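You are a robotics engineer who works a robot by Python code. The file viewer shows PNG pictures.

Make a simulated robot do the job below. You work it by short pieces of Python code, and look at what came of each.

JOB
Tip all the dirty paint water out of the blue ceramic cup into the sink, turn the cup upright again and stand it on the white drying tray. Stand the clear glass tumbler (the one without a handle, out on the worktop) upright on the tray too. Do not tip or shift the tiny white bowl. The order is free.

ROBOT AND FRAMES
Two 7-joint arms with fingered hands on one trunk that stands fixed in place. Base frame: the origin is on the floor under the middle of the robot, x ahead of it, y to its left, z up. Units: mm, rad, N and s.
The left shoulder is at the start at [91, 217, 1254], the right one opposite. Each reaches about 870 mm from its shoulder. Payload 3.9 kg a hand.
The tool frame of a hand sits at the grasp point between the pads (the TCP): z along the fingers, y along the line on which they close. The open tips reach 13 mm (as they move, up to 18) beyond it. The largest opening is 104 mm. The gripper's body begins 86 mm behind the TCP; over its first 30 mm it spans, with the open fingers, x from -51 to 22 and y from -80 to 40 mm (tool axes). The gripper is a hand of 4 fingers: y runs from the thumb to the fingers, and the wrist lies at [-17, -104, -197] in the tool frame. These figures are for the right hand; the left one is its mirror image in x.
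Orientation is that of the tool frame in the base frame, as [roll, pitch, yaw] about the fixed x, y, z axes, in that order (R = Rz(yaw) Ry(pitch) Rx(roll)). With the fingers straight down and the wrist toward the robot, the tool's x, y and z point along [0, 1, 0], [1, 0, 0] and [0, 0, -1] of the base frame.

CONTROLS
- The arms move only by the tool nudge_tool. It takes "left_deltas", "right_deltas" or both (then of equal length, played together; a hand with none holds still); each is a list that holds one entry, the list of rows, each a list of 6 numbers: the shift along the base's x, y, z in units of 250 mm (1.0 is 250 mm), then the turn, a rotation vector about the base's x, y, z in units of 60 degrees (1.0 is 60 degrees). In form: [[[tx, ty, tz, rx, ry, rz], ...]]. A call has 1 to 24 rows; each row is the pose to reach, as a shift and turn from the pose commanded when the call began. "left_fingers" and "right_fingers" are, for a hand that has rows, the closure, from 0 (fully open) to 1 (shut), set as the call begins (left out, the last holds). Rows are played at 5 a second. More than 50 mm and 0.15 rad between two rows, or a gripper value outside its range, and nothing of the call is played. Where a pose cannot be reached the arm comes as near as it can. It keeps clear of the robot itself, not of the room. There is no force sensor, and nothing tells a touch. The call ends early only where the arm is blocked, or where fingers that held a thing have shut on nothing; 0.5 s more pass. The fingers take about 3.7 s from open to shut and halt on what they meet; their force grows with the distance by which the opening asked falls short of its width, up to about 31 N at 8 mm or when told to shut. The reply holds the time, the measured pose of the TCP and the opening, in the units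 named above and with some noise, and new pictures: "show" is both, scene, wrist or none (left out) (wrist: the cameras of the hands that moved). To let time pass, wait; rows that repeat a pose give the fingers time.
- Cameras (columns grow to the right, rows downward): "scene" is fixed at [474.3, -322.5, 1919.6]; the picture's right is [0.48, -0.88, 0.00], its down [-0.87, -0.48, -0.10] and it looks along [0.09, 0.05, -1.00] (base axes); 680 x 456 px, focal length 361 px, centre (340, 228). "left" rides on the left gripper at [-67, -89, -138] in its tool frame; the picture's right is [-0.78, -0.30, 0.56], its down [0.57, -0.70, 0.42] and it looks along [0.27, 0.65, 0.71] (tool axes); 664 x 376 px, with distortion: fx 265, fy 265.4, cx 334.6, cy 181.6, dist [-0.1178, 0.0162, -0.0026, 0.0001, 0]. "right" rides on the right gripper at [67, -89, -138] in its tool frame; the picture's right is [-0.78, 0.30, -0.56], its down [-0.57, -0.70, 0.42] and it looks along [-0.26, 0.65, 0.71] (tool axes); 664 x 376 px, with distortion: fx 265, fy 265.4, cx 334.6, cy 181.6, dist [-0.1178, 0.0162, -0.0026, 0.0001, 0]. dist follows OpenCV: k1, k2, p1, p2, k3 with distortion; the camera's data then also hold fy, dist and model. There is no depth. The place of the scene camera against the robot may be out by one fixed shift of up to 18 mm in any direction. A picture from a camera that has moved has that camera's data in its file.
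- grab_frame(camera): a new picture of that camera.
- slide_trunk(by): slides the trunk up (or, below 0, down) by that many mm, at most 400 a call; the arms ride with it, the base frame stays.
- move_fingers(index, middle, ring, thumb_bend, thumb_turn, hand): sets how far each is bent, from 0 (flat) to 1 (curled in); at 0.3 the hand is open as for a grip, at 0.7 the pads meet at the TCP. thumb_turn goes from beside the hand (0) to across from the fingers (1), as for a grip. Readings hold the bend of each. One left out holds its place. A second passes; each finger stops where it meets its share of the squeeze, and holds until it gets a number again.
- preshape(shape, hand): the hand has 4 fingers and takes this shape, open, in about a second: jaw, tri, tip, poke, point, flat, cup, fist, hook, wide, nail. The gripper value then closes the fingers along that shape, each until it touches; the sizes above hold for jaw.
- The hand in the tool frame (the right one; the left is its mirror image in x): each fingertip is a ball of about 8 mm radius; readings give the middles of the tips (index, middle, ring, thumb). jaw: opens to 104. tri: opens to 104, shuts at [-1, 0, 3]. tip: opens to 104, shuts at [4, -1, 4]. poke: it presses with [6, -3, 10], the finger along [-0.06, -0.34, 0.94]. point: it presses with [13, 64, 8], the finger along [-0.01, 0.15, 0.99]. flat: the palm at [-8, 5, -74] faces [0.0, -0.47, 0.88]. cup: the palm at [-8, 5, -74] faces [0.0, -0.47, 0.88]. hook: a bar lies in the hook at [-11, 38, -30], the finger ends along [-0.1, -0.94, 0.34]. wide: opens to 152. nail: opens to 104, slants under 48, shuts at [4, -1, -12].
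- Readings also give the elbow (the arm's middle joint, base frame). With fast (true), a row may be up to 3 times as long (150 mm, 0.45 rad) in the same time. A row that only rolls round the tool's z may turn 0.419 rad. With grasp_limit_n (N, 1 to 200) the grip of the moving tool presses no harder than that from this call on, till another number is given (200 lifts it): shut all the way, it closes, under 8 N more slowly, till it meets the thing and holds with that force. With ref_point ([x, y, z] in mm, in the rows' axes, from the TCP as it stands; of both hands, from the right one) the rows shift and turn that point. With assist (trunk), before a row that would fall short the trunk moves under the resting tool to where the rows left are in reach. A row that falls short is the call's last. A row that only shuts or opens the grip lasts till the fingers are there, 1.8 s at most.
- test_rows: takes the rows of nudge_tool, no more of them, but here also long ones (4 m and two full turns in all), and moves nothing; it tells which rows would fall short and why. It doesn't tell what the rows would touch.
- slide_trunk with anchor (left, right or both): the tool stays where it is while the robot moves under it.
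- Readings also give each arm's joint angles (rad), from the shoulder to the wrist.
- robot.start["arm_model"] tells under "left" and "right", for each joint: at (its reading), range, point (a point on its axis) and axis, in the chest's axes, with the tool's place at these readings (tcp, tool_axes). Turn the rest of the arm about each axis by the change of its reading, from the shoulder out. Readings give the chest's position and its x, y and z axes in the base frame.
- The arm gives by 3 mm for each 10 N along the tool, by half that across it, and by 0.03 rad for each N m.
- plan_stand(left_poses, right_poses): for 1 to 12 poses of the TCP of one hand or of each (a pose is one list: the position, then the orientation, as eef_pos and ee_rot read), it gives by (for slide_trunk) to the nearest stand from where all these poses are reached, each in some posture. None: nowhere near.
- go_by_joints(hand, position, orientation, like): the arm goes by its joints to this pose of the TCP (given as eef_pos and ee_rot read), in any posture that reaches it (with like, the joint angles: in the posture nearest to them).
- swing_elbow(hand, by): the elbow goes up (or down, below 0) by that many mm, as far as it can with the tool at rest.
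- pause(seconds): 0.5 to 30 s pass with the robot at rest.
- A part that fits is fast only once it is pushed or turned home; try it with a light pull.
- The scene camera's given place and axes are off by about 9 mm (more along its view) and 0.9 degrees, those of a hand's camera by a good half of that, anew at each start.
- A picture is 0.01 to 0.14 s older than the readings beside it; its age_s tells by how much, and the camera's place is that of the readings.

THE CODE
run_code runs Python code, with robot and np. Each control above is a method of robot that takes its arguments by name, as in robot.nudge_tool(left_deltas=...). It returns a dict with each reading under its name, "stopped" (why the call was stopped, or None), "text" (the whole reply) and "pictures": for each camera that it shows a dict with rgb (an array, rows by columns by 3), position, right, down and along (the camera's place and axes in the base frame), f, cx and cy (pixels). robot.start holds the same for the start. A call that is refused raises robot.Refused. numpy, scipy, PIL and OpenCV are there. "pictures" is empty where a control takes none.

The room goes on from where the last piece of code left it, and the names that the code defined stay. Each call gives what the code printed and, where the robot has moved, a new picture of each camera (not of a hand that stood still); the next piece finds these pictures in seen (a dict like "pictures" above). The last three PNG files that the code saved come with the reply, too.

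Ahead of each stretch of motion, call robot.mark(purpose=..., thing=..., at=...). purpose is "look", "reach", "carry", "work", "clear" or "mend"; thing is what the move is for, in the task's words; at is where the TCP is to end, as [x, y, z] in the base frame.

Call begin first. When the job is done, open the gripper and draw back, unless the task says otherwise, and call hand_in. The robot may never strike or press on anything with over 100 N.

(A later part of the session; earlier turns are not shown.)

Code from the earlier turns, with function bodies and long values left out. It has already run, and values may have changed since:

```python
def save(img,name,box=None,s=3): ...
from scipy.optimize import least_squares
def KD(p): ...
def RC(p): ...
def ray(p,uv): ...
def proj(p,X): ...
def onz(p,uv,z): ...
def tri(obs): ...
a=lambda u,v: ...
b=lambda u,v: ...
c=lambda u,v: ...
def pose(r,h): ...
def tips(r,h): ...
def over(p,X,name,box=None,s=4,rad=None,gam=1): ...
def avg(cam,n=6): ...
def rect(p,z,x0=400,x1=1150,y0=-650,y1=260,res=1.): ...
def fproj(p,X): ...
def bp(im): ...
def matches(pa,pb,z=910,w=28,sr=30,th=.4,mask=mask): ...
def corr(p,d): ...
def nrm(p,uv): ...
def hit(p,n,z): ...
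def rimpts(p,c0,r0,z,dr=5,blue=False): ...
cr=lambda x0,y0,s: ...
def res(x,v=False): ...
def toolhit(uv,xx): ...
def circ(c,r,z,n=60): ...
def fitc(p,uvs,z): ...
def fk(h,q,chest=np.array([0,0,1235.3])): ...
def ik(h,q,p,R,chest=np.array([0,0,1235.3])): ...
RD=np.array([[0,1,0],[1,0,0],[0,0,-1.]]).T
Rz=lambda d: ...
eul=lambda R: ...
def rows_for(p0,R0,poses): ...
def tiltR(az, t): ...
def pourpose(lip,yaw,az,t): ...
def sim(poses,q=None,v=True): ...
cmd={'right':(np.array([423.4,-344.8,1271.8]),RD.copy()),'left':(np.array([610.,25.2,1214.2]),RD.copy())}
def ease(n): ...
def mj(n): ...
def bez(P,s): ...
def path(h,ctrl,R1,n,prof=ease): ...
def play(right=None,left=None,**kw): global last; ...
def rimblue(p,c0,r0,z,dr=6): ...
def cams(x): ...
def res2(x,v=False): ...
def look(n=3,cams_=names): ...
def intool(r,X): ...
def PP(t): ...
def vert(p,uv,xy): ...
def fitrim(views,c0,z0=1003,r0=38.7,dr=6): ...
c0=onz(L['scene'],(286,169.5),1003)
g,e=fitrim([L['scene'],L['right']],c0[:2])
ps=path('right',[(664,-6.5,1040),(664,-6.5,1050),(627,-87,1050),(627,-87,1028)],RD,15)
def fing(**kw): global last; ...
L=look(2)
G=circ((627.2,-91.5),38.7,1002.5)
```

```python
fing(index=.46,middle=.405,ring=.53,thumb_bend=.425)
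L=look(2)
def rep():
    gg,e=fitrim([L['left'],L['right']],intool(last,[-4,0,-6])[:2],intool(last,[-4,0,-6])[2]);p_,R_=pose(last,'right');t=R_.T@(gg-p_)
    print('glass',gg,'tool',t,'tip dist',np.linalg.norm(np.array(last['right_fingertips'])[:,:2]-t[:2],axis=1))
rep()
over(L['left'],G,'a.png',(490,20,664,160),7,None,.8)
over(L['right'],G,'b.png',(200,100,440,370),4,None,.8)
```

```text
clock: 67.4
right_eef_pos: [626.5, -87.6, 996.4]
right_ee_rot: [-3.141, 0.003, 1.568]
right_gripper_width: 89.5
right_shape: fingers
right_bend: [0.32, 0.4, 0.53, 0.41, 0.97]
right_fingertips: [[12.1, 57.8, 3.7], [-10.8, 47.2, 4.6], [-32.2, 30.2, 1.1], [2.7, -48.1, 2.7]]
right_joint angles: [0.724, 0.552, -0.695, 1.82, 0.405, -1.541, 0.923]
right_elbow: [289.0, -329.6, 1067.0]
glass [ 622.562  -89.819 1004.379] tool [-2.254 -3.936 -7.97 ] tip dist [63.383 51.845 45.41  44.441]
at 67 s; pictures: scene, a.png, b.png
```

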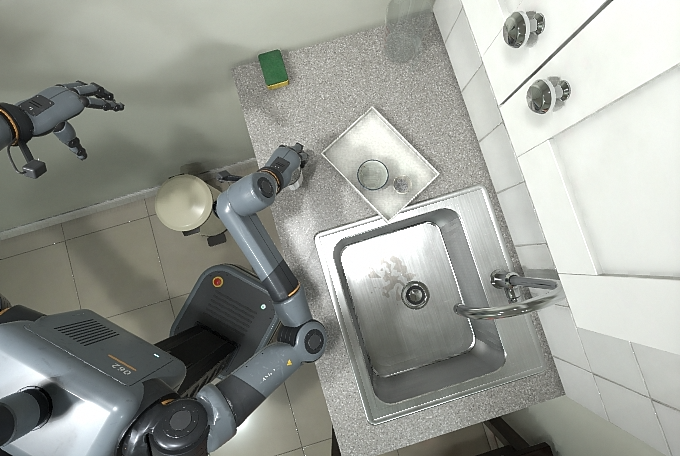

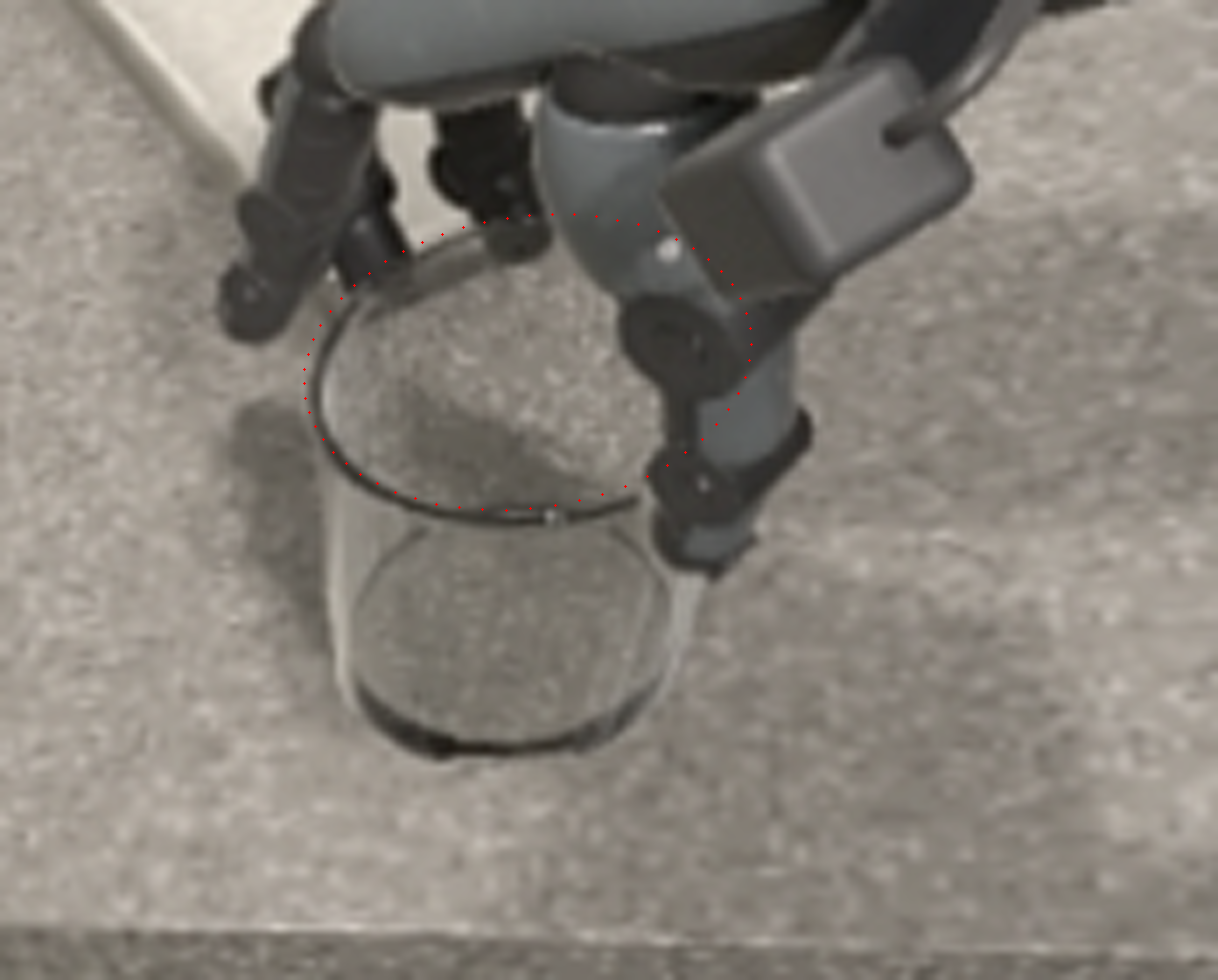

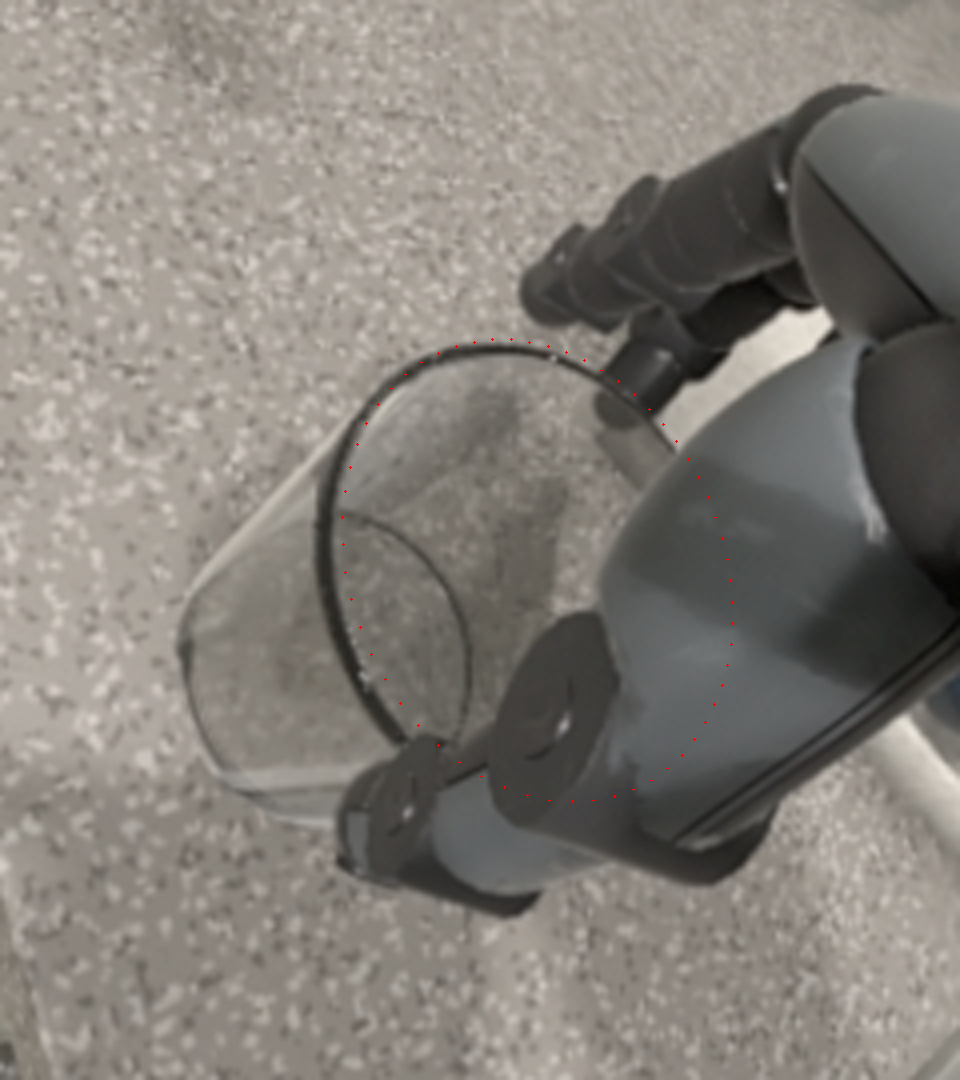

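```python
fing(index=.47,middle=.455)
L=look(2);rep()
over(L['left'],G,'a.png',(490,20,664,160),7,None,.8)
over(L['right'],G,'b.png',(200,100,440,370),4,None,.8)
```

```text
clock: 68.3
right_eef_pos: [626.6, -87.4, 996.3]
right_ee_rot: [-3.141, 0.003, 1.568]
right_gripper_width: 82.2
right_shape: fingers
right_bend: [0.36, 0.44, 0.52, 0.43, 0.96]
right_fingertips: [[10.9, 51.4, 4.7], [-10.2, 42.9, 4.0], [-32.2, 31.1, 1.1], [3.6, -46.0, 3.0]]
right_joint angles: [0.724, 0.552, -0.695, 1.82, 0.407, -1.541, 0.923]
right_elbow: [289.0, -329.6, 1067.0]
glass [ 623.978  -89.367 1003.855] tool [-1.997 -2.621 -7.548] tip dist [55.539 46.254 45.27  43.739]
at 68 s; pictures: scene, right, a.png, b.png
```

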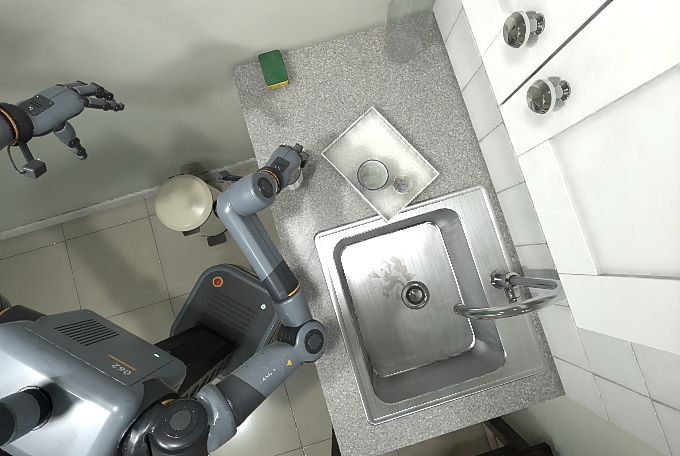

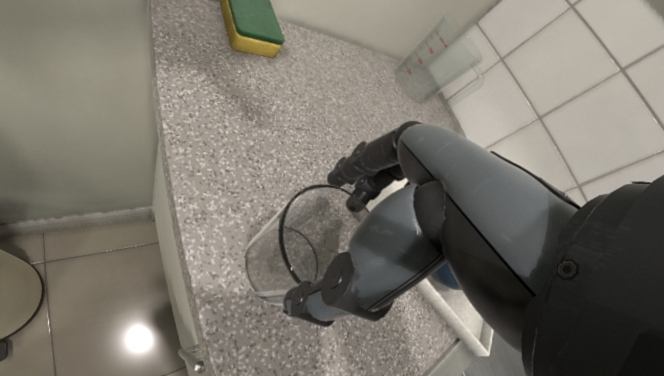

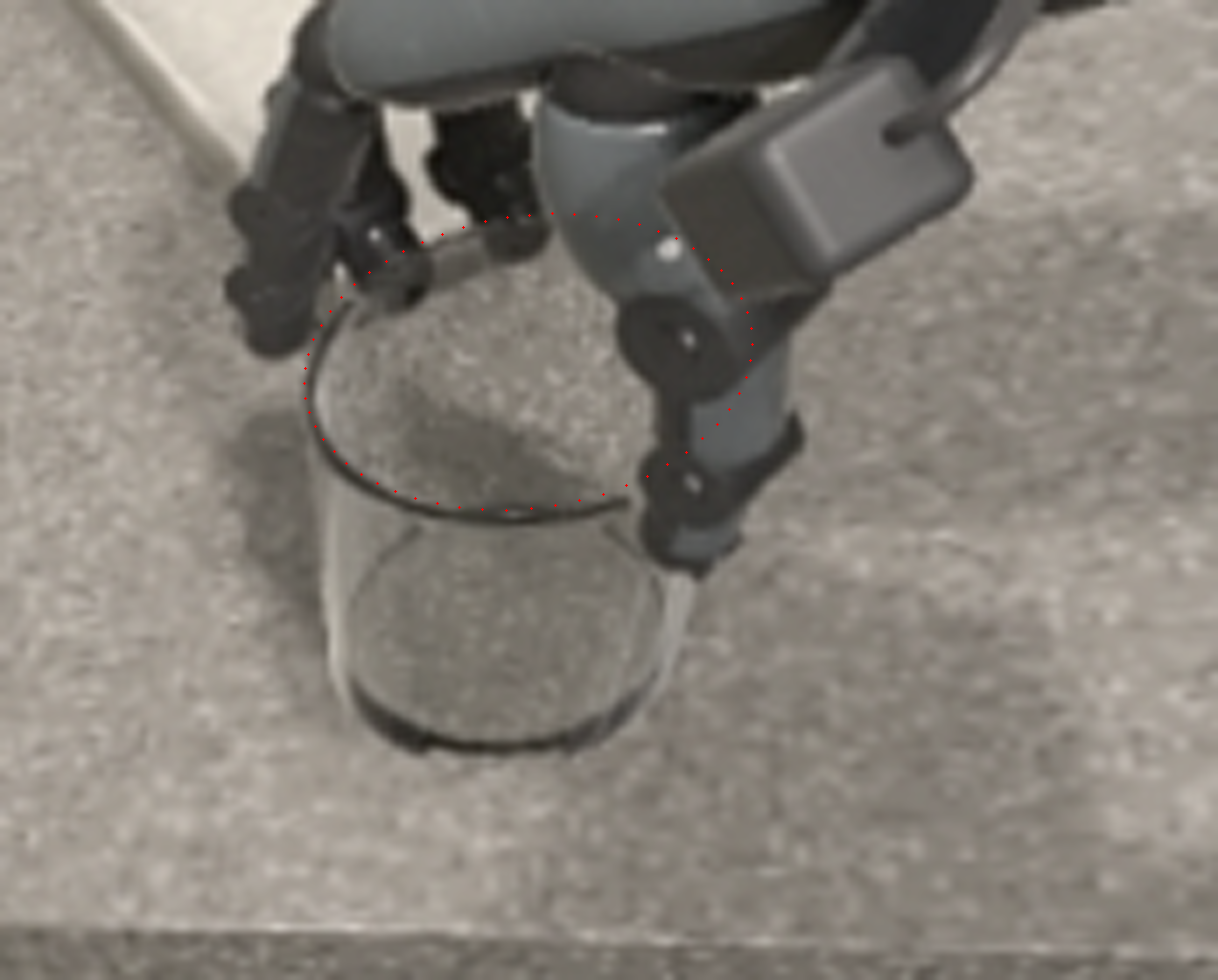

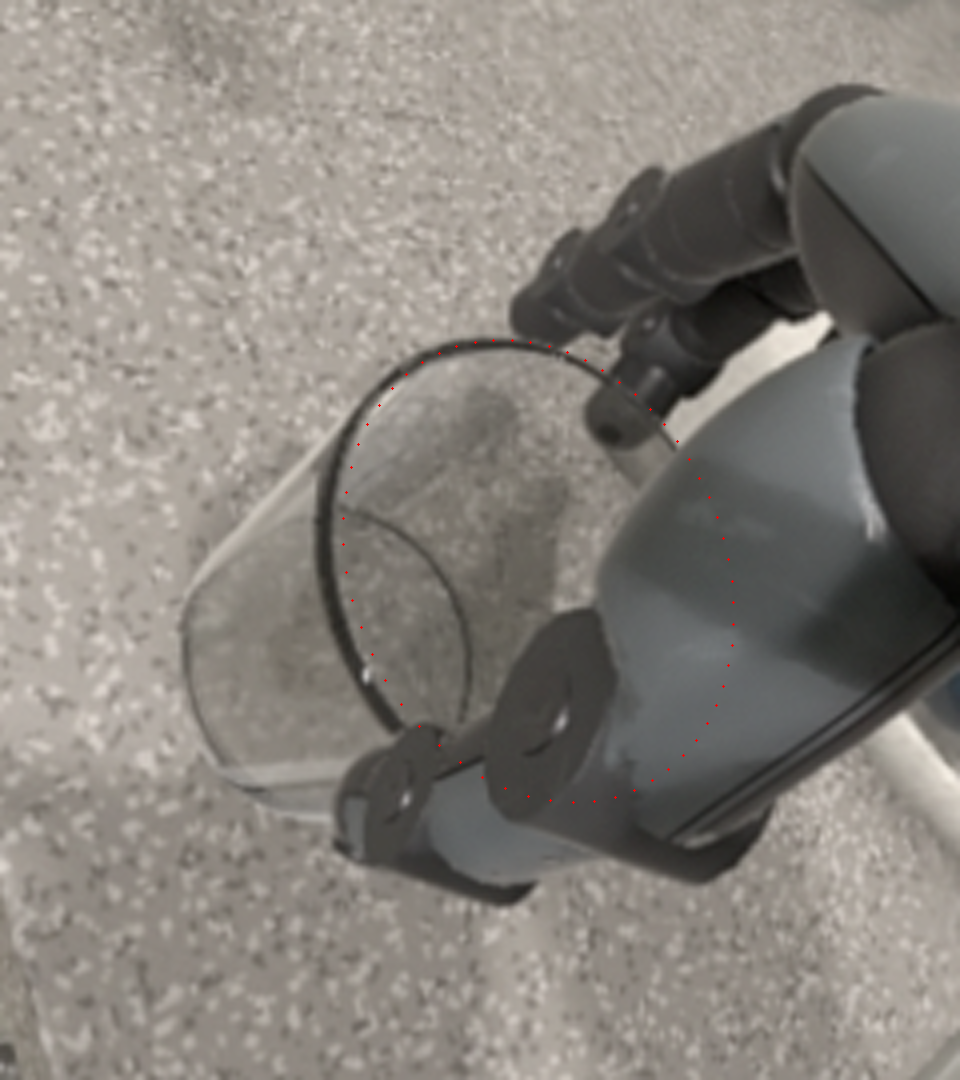

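```python
fing(index=.47)
L=look(2);rep()
over(L['left'],G,'a.png',(490,20,664,160),7,None,.8)
over(L['right'],G,'b.png',(200,100,440,370),4,None,.8)
```

```text
clock: 69.6
right_eef_pos: [626.4, -87.5, 996.2]
right_ee_rot: [-3.141, 0.003, 1.568]
right_gripper_width: 76.5
right_shape: fingers
right_bend: [0.42, 0.44, 0.52, 0.42, 0.96]
right_fingertips: [[11.3, 43.6, 4.8], [-10.2, 42.9, 4.0], [-32.2, 31.1, 1.1], [3.8, -48.8, 2.8]]
right_joint angles: [0.723, 0.552, -0.696, 1.822, 0.405, -1.541, 0.923]
right_elbow: [289.0, -329.6, 1067.0]
glass [ 623.049  -89.492 1003.784] tool [-2.024 -3.35  -7.576] tip dist [48.804 46.967 45.798 45.821]
at 70 s; pictures: scene, right, a.png, b.png
```

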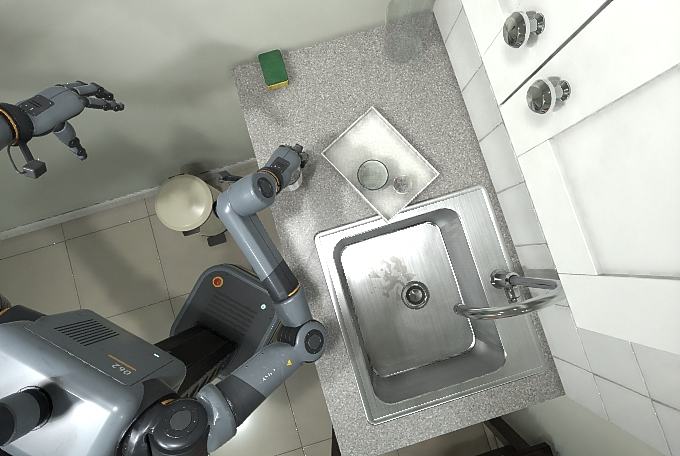

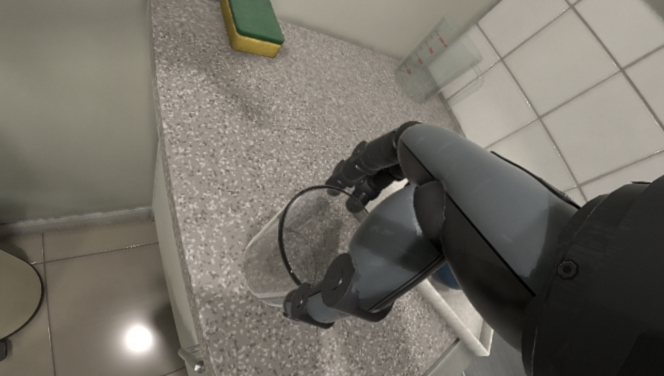

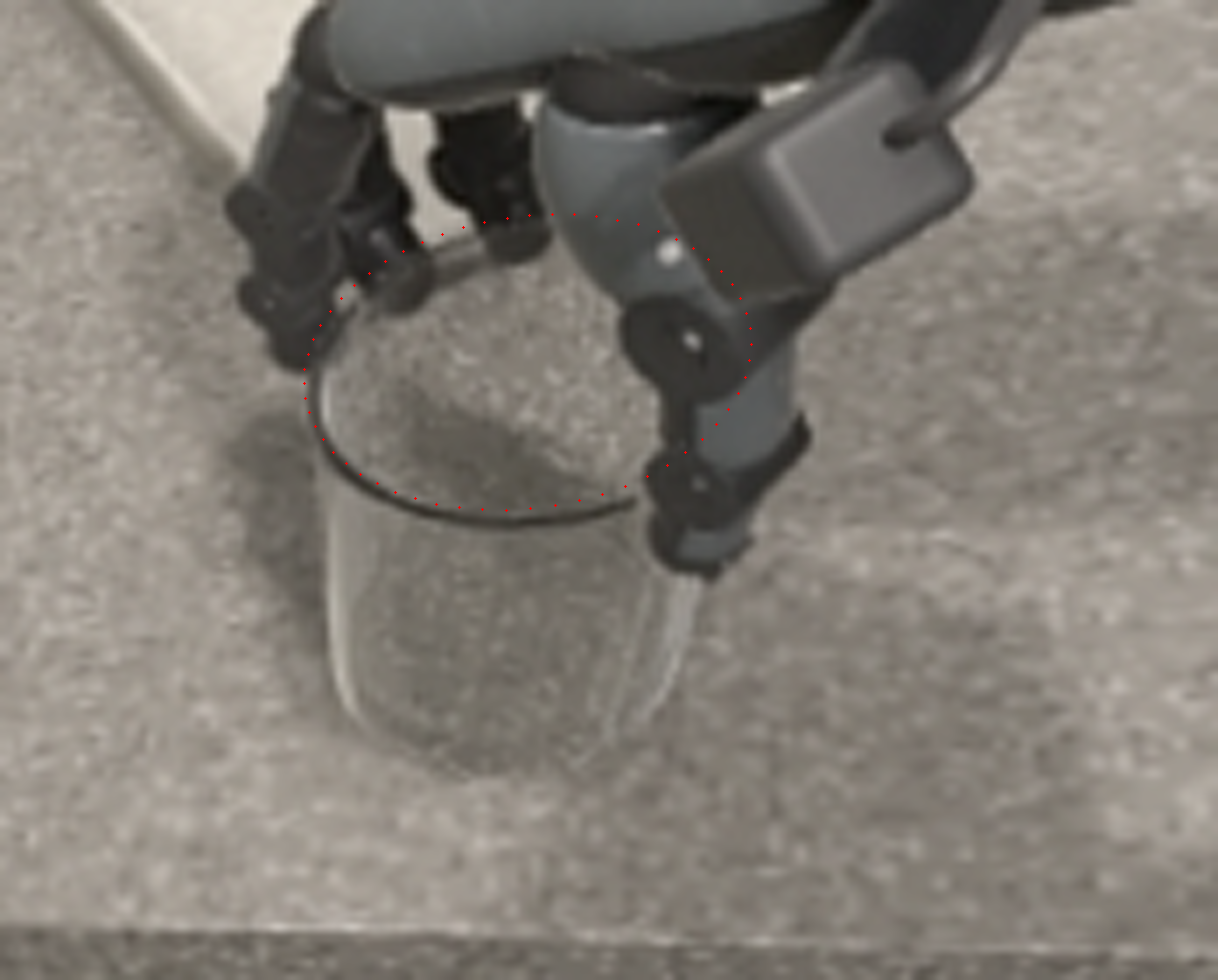

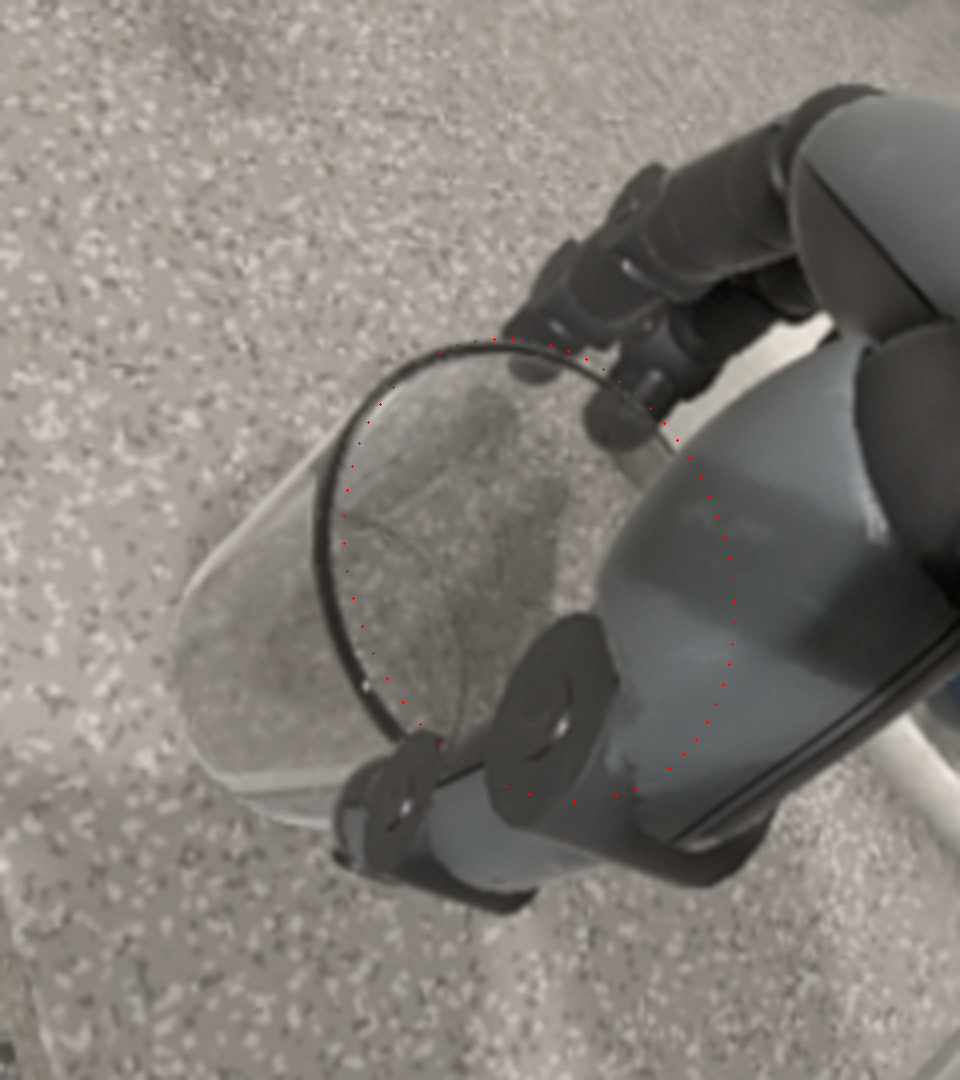

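```python
fing(index=.47,middle=.47,ring=.54,thumb_bend=.485)
L=look(2);rep()
over(L['left'],G,'a.png',(490,20,664,160),7,None,.8)
over(L['right'],G,'b.png',(200,100,440,370),4,None,.8)
```

```text
clock: 70.9
right_eef_pos: [626.4, -87.5, 996.1]
right_ee_rot: [-3.141, 0.003, 1.568]
right_gripper_width: 73.0
right_shape: fingers
right_bend: [0.43, 0.45, 0.53, 0.43, 0.95]
right_fingertips: [[10.7, 40.7, 5.8], [-11.1, 40.5, 3.5], [-32.2, 29.8, -0.4], [5.0, -46.2, 2.8]]
right_joint angles: [0.723, 0.552, -0.696, 1.82, 0.405, -1.541, 0.923]
right_elbow: [289.0, -329.6, 1067.0]
glass [ 625.218  -89.586 1002.154] tool [-2.108 -1.179 -6.047] tip dist [43.794 42.638 43.189 45.578]
at 71 s; pictures: scene, right, a.png, b.png
```

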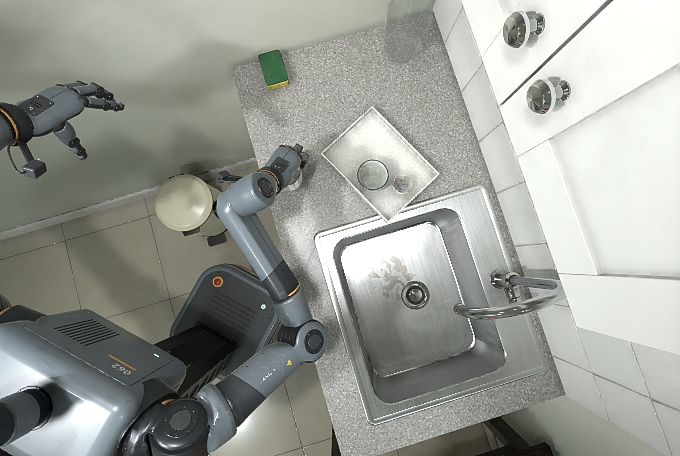

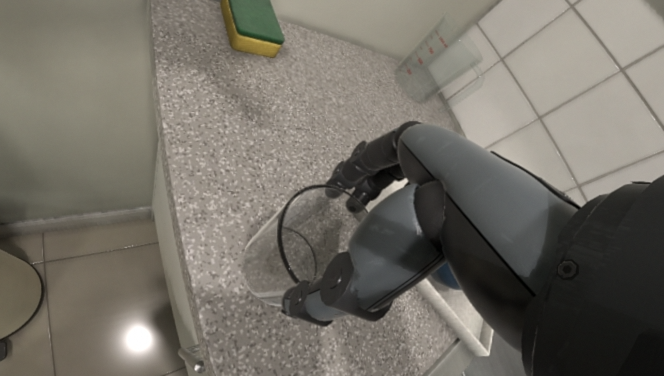

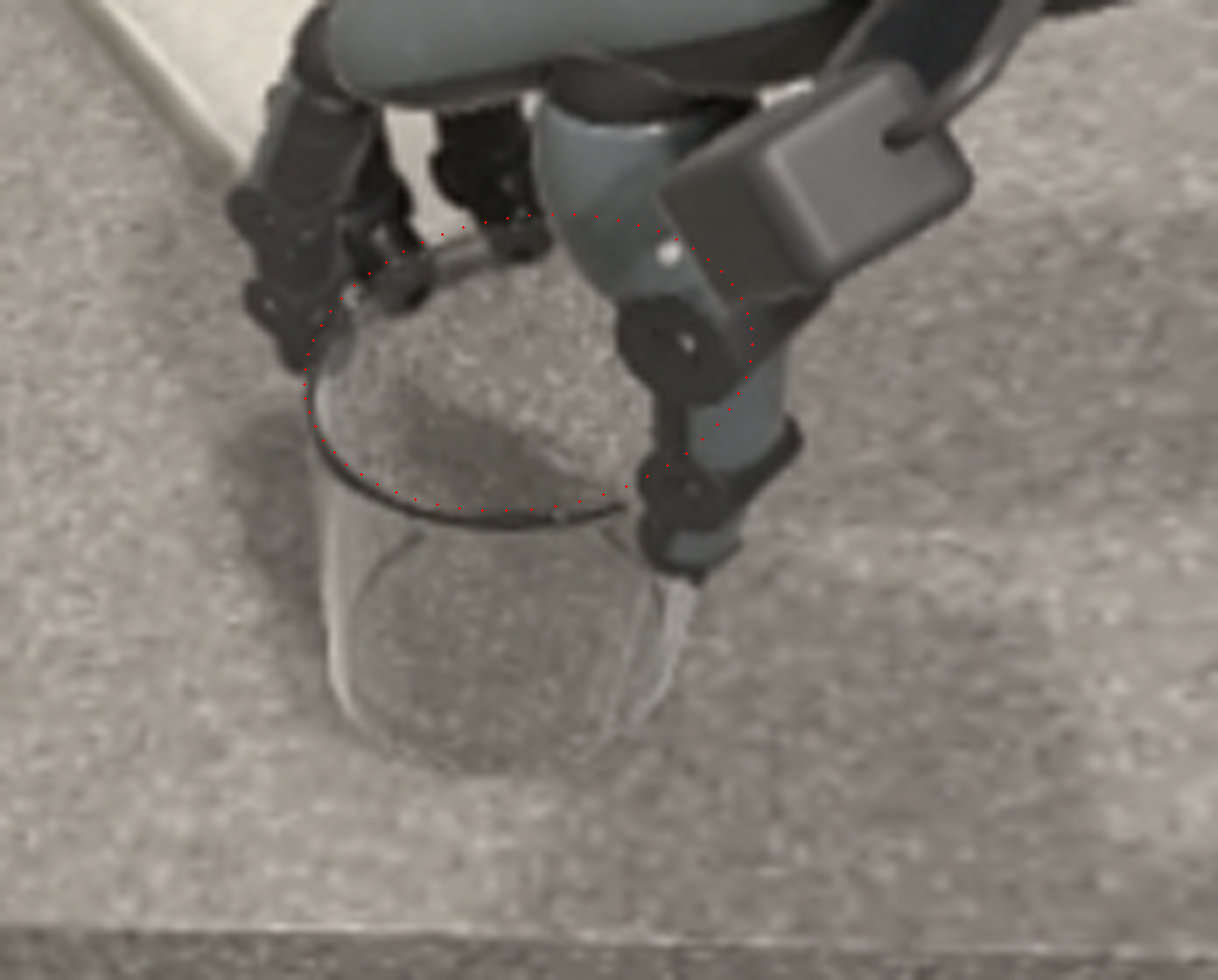

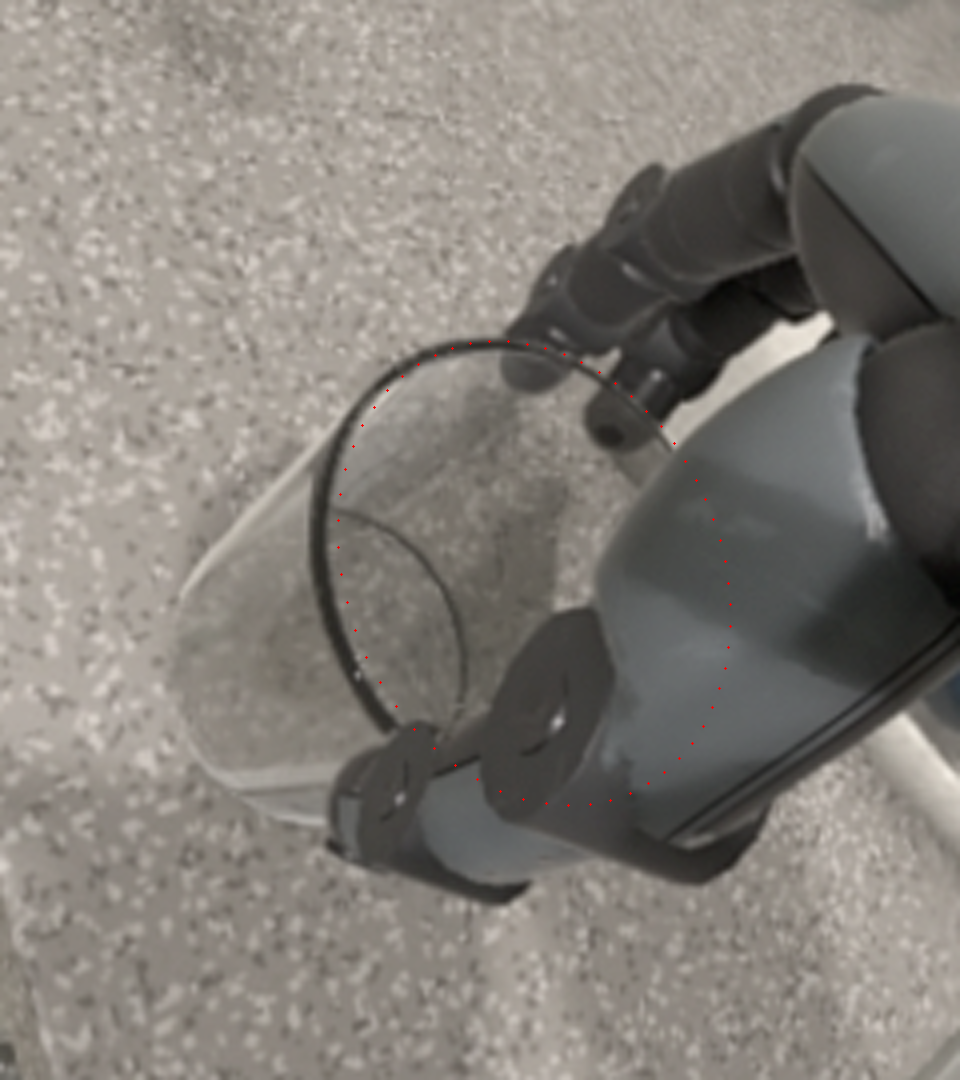

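```python
robot.mark(purpose='carry',thing='clear glass tumbler',at=[763,-199,1001])
play(right=path('right',[(627.5,-88.5,1012)],RD,4))
L=look(1);rep()
over(L['left'],G,'a.png',(490,20,664,160),7,None,.8)
over(L['right'],intool(last,circ((-2,-1.2),38.7,-6)),'b.png',(200,100,440,370),4,None,.8)
```

```text
stopped: None
clock: 72.1
right_eef_pos: [626.7, -88.7, 1012.2]
right_ee_rot: [-3.141, 0.003, 1.568]
right_gripper_width: 73.0
right_shape: fingers
right_bend: [0.43, 0.45, 0.54, 0.43, 0.95]
right_fingertips: [[10.7, 40.7, 5.8], [-11.1, 40.5, 3.5], [-31.7, 29.8, 0.7], [6.6, -45.9, 3.1]]
right_joint angles: [0.745, 0.552, -0.677, 1.831, 0.424, -1.573, 0.916]
right_elbow: [294.0, -329.8, 1071.2]
right joints allow a turn about the tool's z of: [2.443, -2.618]
trunk travel left (down, up): [-688.0, 252.0]
chest position: [1.2, -0.1, 1234.1]
chest axes: [[1.0, 0.0, -0.0006], [0.0, 1.0, 0.0], [0.0006, 0.0, 1.0]]
glass [ 624.52   -89.164 1018.255] tool [-0.488 -2.182 -6.052] tip dist [44.317 43.981 44.688 44.289]
at 72 s; pictures: scene, right, a.png, b.png
```

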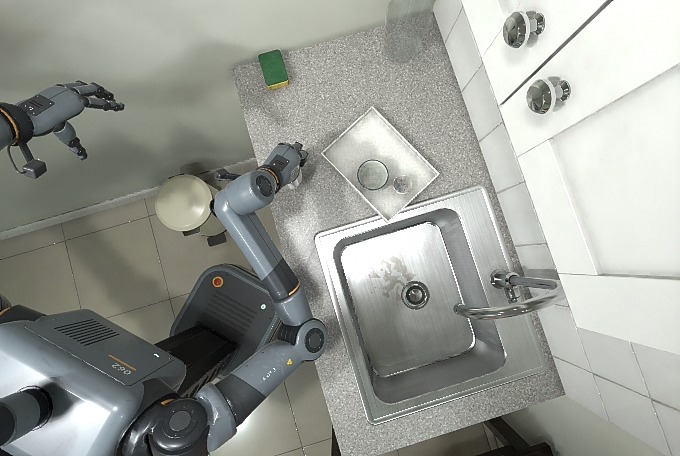

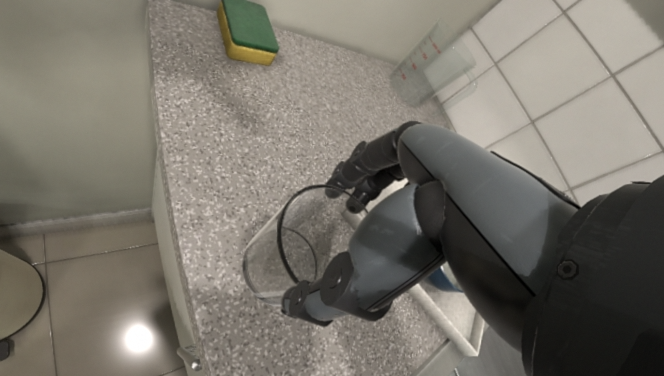

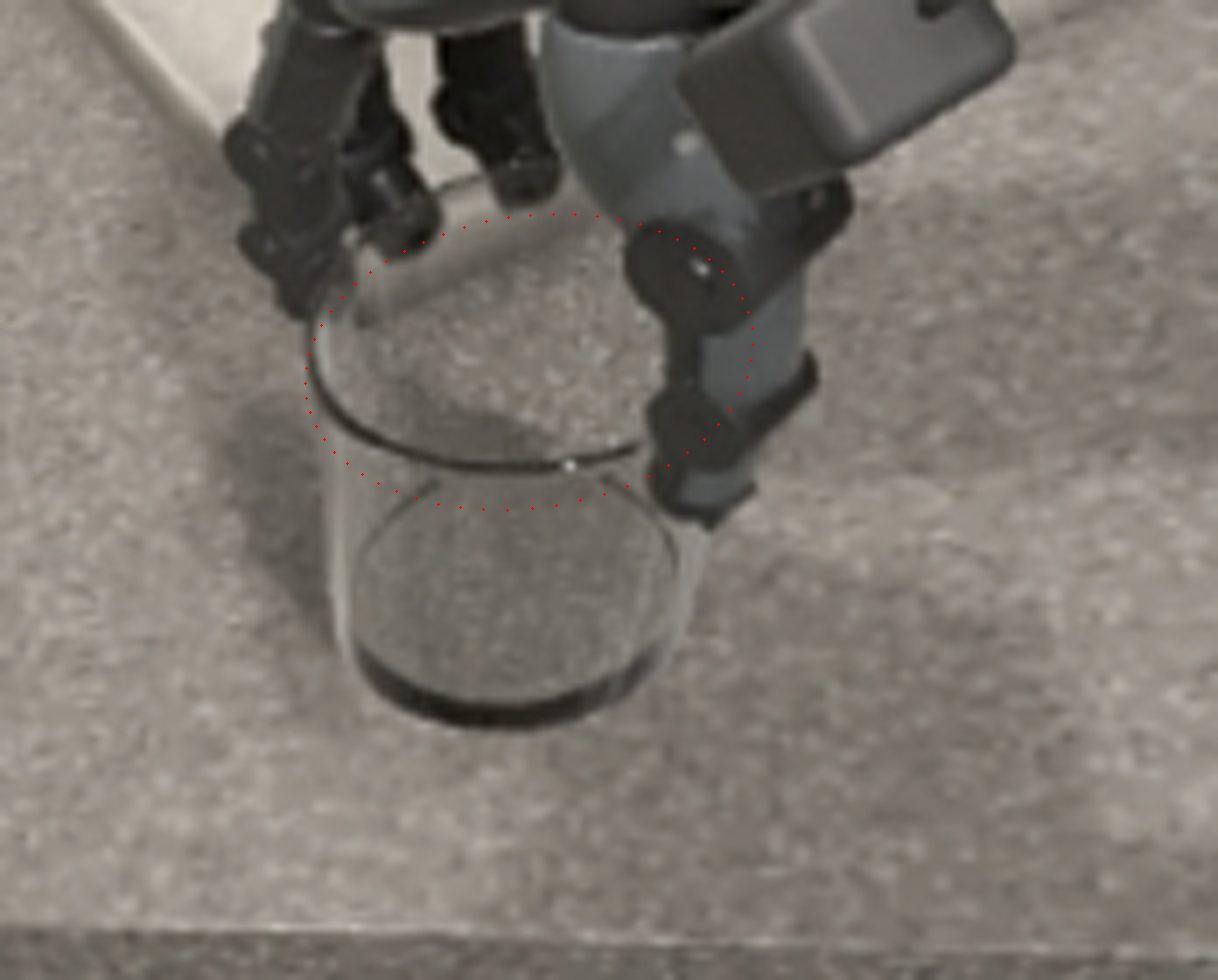

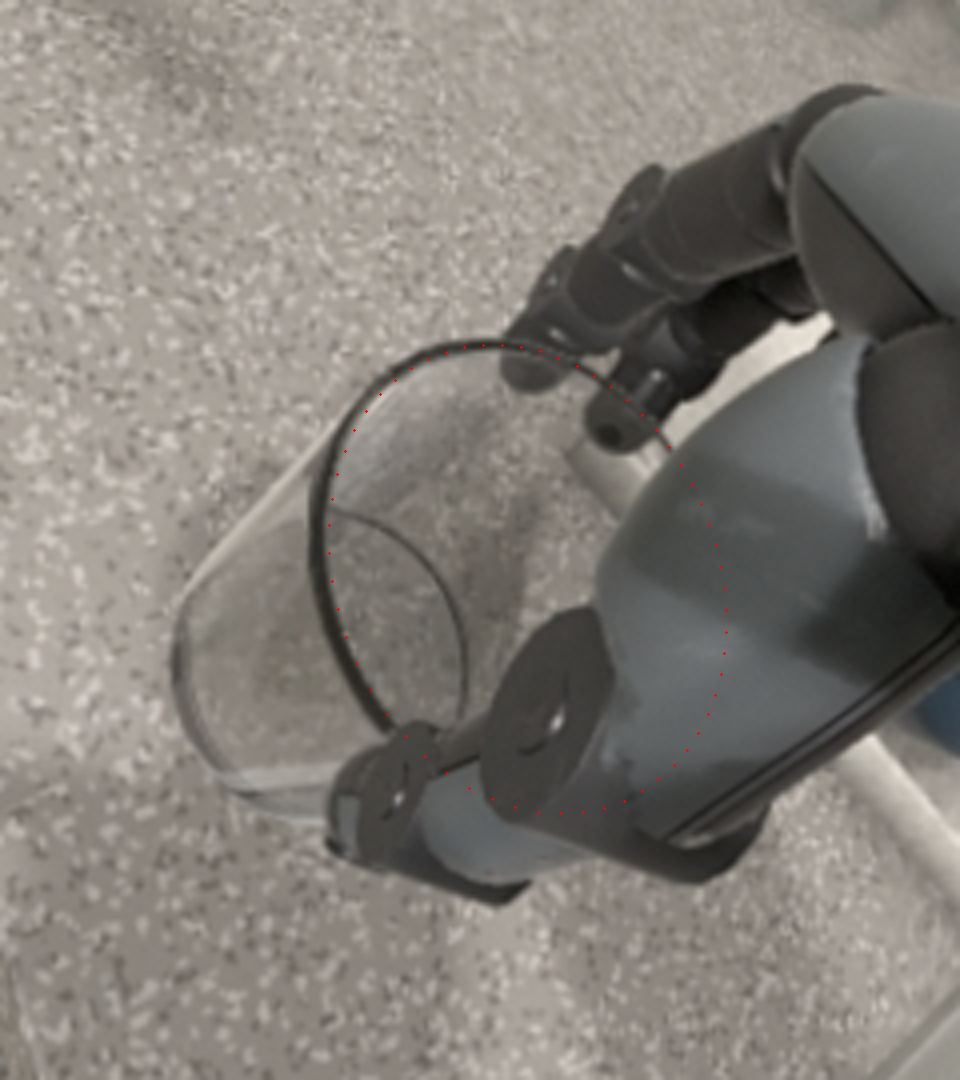

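```python
ps=path('right',[(627.5,-88.5,1042),(680,-130,1040),(763,-199.5,1036),(763,-199.5,1046),(763,-199.5,1014)],RD,13)
ps+=[(np.array([763,-199.5,z]),RD) for z in (1009,1005,1002,1000.5)]
ps=ps[:12]+[(np.array([763,-199.5,z]),RD) for z in (1010,1005.5,1002.5,1000.5)]
print(np.array([p_ for p_,_ in ps]).round())
tr=robot.test_rows(right_deltas=rows_for(*cmd['right'],ps))['text'];print(tr)
if tr.startswith('every'):
    play(right=ps)
    L=look(2);rep()
    over(L['left'],None,'a.png',(480,0,664,100),7,None,1)
    over(L['right'],intool(last,circ((-2,-1.2),38.7,-6)),'b.png',(200,100,440,370),4,None,.8)
```

```text
[[ 628.  -89. 1015.]
 [ 631.  -91. 1022.]
 [ 640.  -99. 1029.]
 [ 654. -110. 1034.]
 [ 670. -123. 1036.]
 [ 688. -138. 1038.]
 [ 707. -153. 1038.]
 [ 725. -168. 1038.]
 [ 742. -182. 1037.]
 [ 755. -193. 1035.]
 [ 762. -199. 1025.]
 [ 763. -199. 1017.]
 [ 763. -200. 1010.]
 [ 763. -200. 1006.]
 [ 763. -200. 1002.]
 [ 763. -200. 1000.]]
every row is in reach
right fingertips at the last pose, as now bent (base frame): [[804.0, -189.0, 995.0], [804.0, -211.0, 996.0], [792.0, -232.0, 1000.0], [717.0, -194.0, 997.0]]
stopped: None
clock: 75.5
right_eef_pos: [763.9, -196.6, 1001.3]
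right_ee_rot: [3.14, 0.0, 1.57]
right_gripper_width: 73.0
right_shape: fingers
right_bend: [0.43, 0.45, 0.54, 0.43, 0.95]
right_fingertips: [[10.7, 40.7, 5.8], [-11.1, 40.5, 3.5], [-31.7, 29.8, 0.7], [6.6, -45.9, 3.1]]
right_joint angles: [0.951, 0.565, -0.604, 1.222, 0.611, -1.234, 0.574]
right_elbow: [330.7, -319.6, 1120.8]
right joints allow a turn about the tool's z of: [1.222, -1.047]
trunk travel left (down, up): [-688.0, 252.0]
chest position: [1.1, -0.2, 1233.8]
chest axes: [[1.0, 0.0, -0.0004], [0.0, 1.0, 0.0001], [0.0004, -0.0001, 1.0]]
glass [ 759.785 -199.076 1008.779] tool [-2.479 -4.101 -7.486] tip dist [46.699 45.427 44.756 42.774]
at 75 s; pictures: scene, right, a.png, b.png
```

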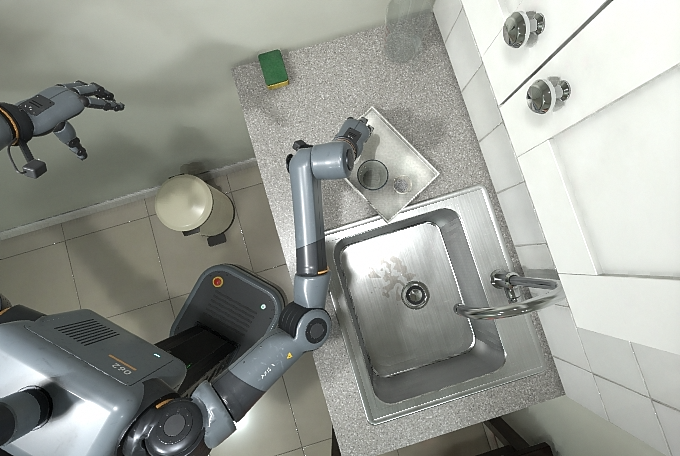

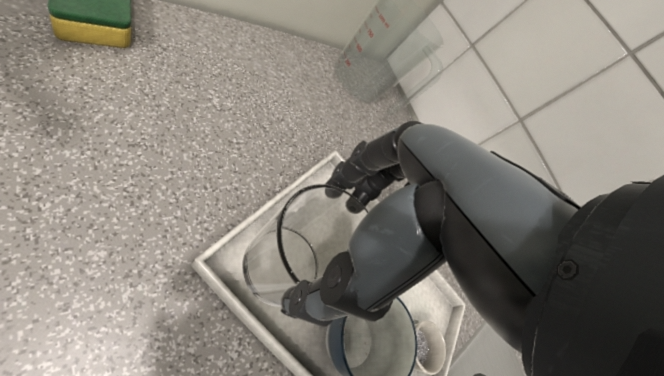

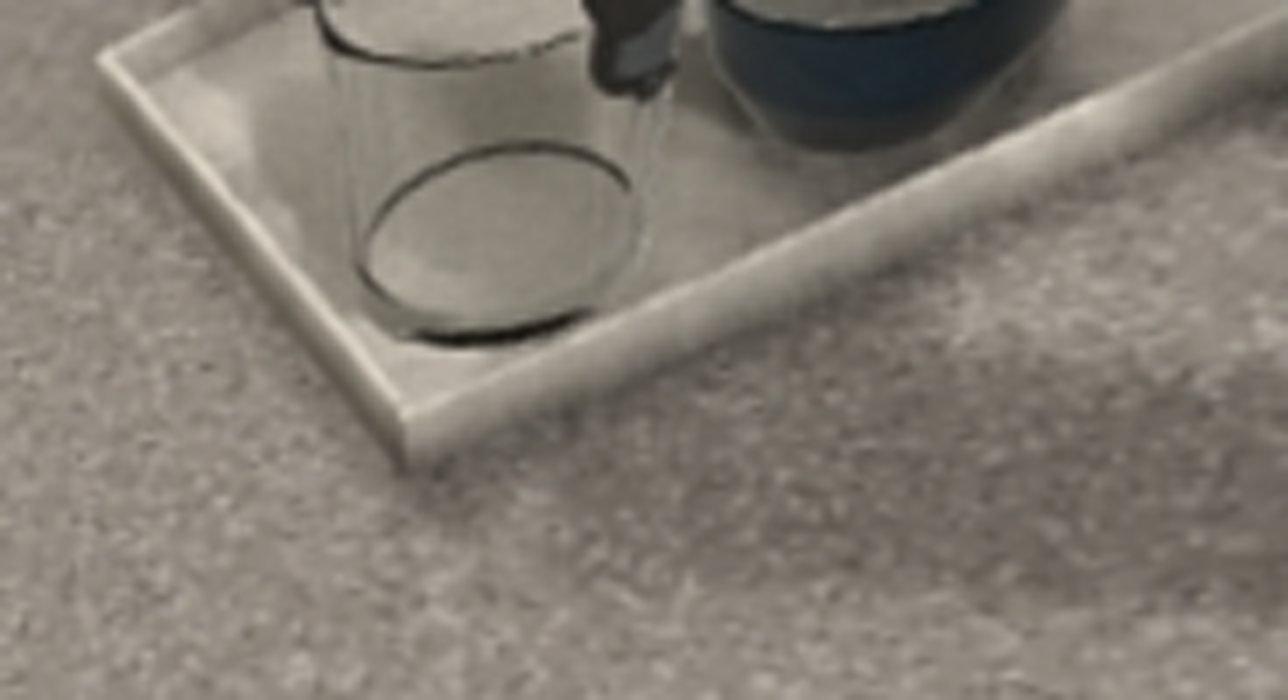

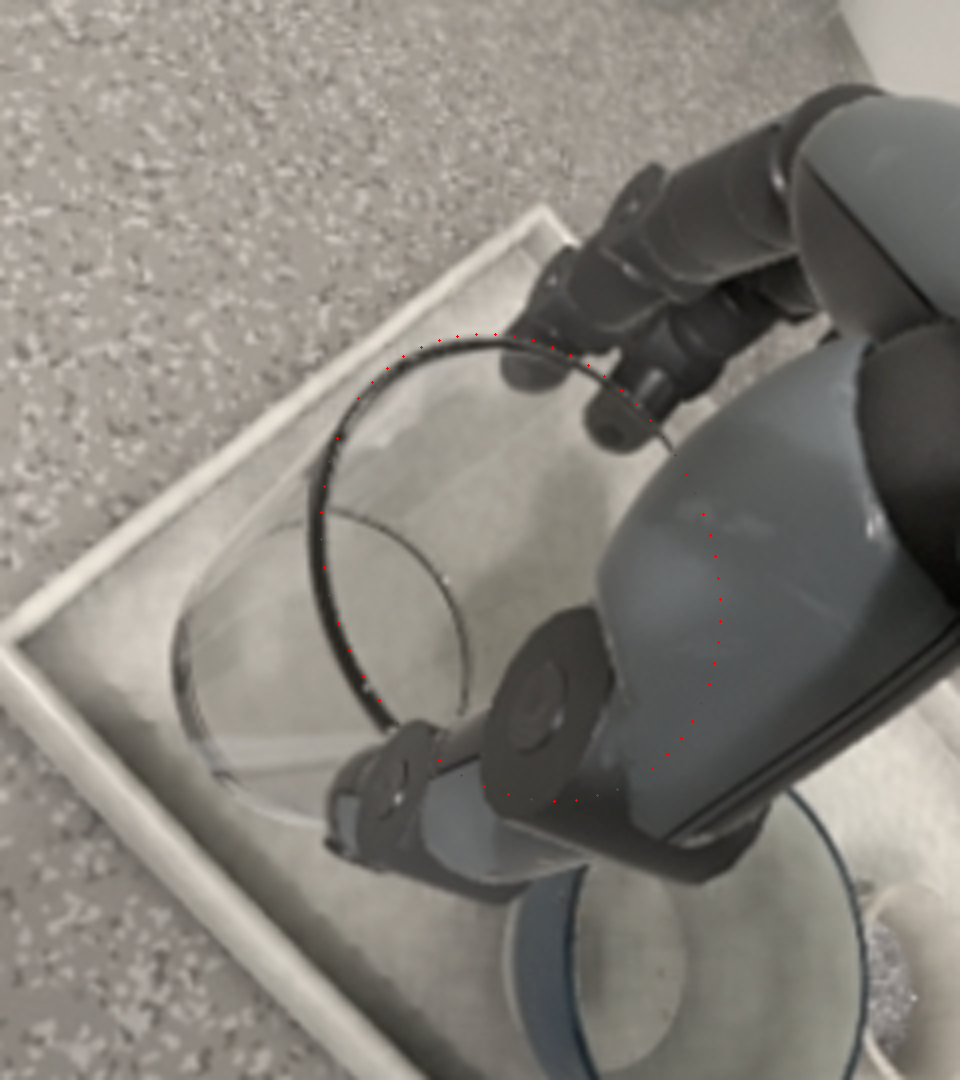

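```python
play(right=[(np.array([763,-199.5,999.]),RD)])
L=look(1,['left'])
over(L['left'],None,'c.png',(480,0,664,100),7,None,1)
robot.mark(purpose='clear',thing='clear glass tumbler',at=[560,-240,1140])
fing(index=.28,middle=.3,ring=.3,thumb_bend=.3)
L=look(2);rep()
over(L['left'],None,'a.png',(480,0,664,100),7,None,1)
over(L['right'],None,'b.png',(200,100,440,370),4,None,.8)
```

```text
stopped: None
clock: 75.8
right_eef_pos: [764.3, -196.4, 1001.0]
right_ee_rot: [3.14, 0.0, 1.57]
right_gripper_width: 73.0
right_shape: fingers
right_bend: [0.43, 0.45, 0.54, 0.43, 0.95]
right_fingertips: [[10.7, 40.7, 5.8], [-10.2, 40.8, 3.1], [-31.7, 29.8, 0.7], [6.6, -45.9, 3.1]]
right_joint angles: [0.953, 0.564, -0.606, 1.218, 0.611, -1.232, 0.572]
right_elbow: [333.4, -319.5, 1123.6]
right joints allow a turn about the tool's z of: [1.222, -1.047]
trunk travel left (down, up): [-688.0, 252.0]
chest position: [0.9, -0.1, 1233.9]
chest axes: [[1.0, 0.0, -0.0002], [0.0, 1.0, -0.0001], [0.0002, 0.0001, 1.0]]
clock: 77.0
right_eef_pos: [763.0, -199.9, 998.2]
right_ee_rot: [3.14, 0.0, 1.57]
right_gripper_width: 100.8
right_shape: fingers
right_bend: [0.36, 0.31, 0.35, 0.39, 0.97]
right_fingertips: [[12.0, 53.7, 3.5], [-11.5, 59.0, 3.8], [-34.3, 52.9, 0.5], [1.1, -62.7, 0.0]]
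right_joint angles: [0.949, 0.562, -0.606, 1.215, 0.609, -1.227, 0.572]
right_elbow: [334.5, -319.2, 1121.9]
glass [ 762.677 -201.005 1007.051] tool [-1.105 -0.308 -8.852] tip dist [55.575 60.212 62.713 62.431]
at 77 s; pictures: scene, right, c.png, a.png, b.png
```

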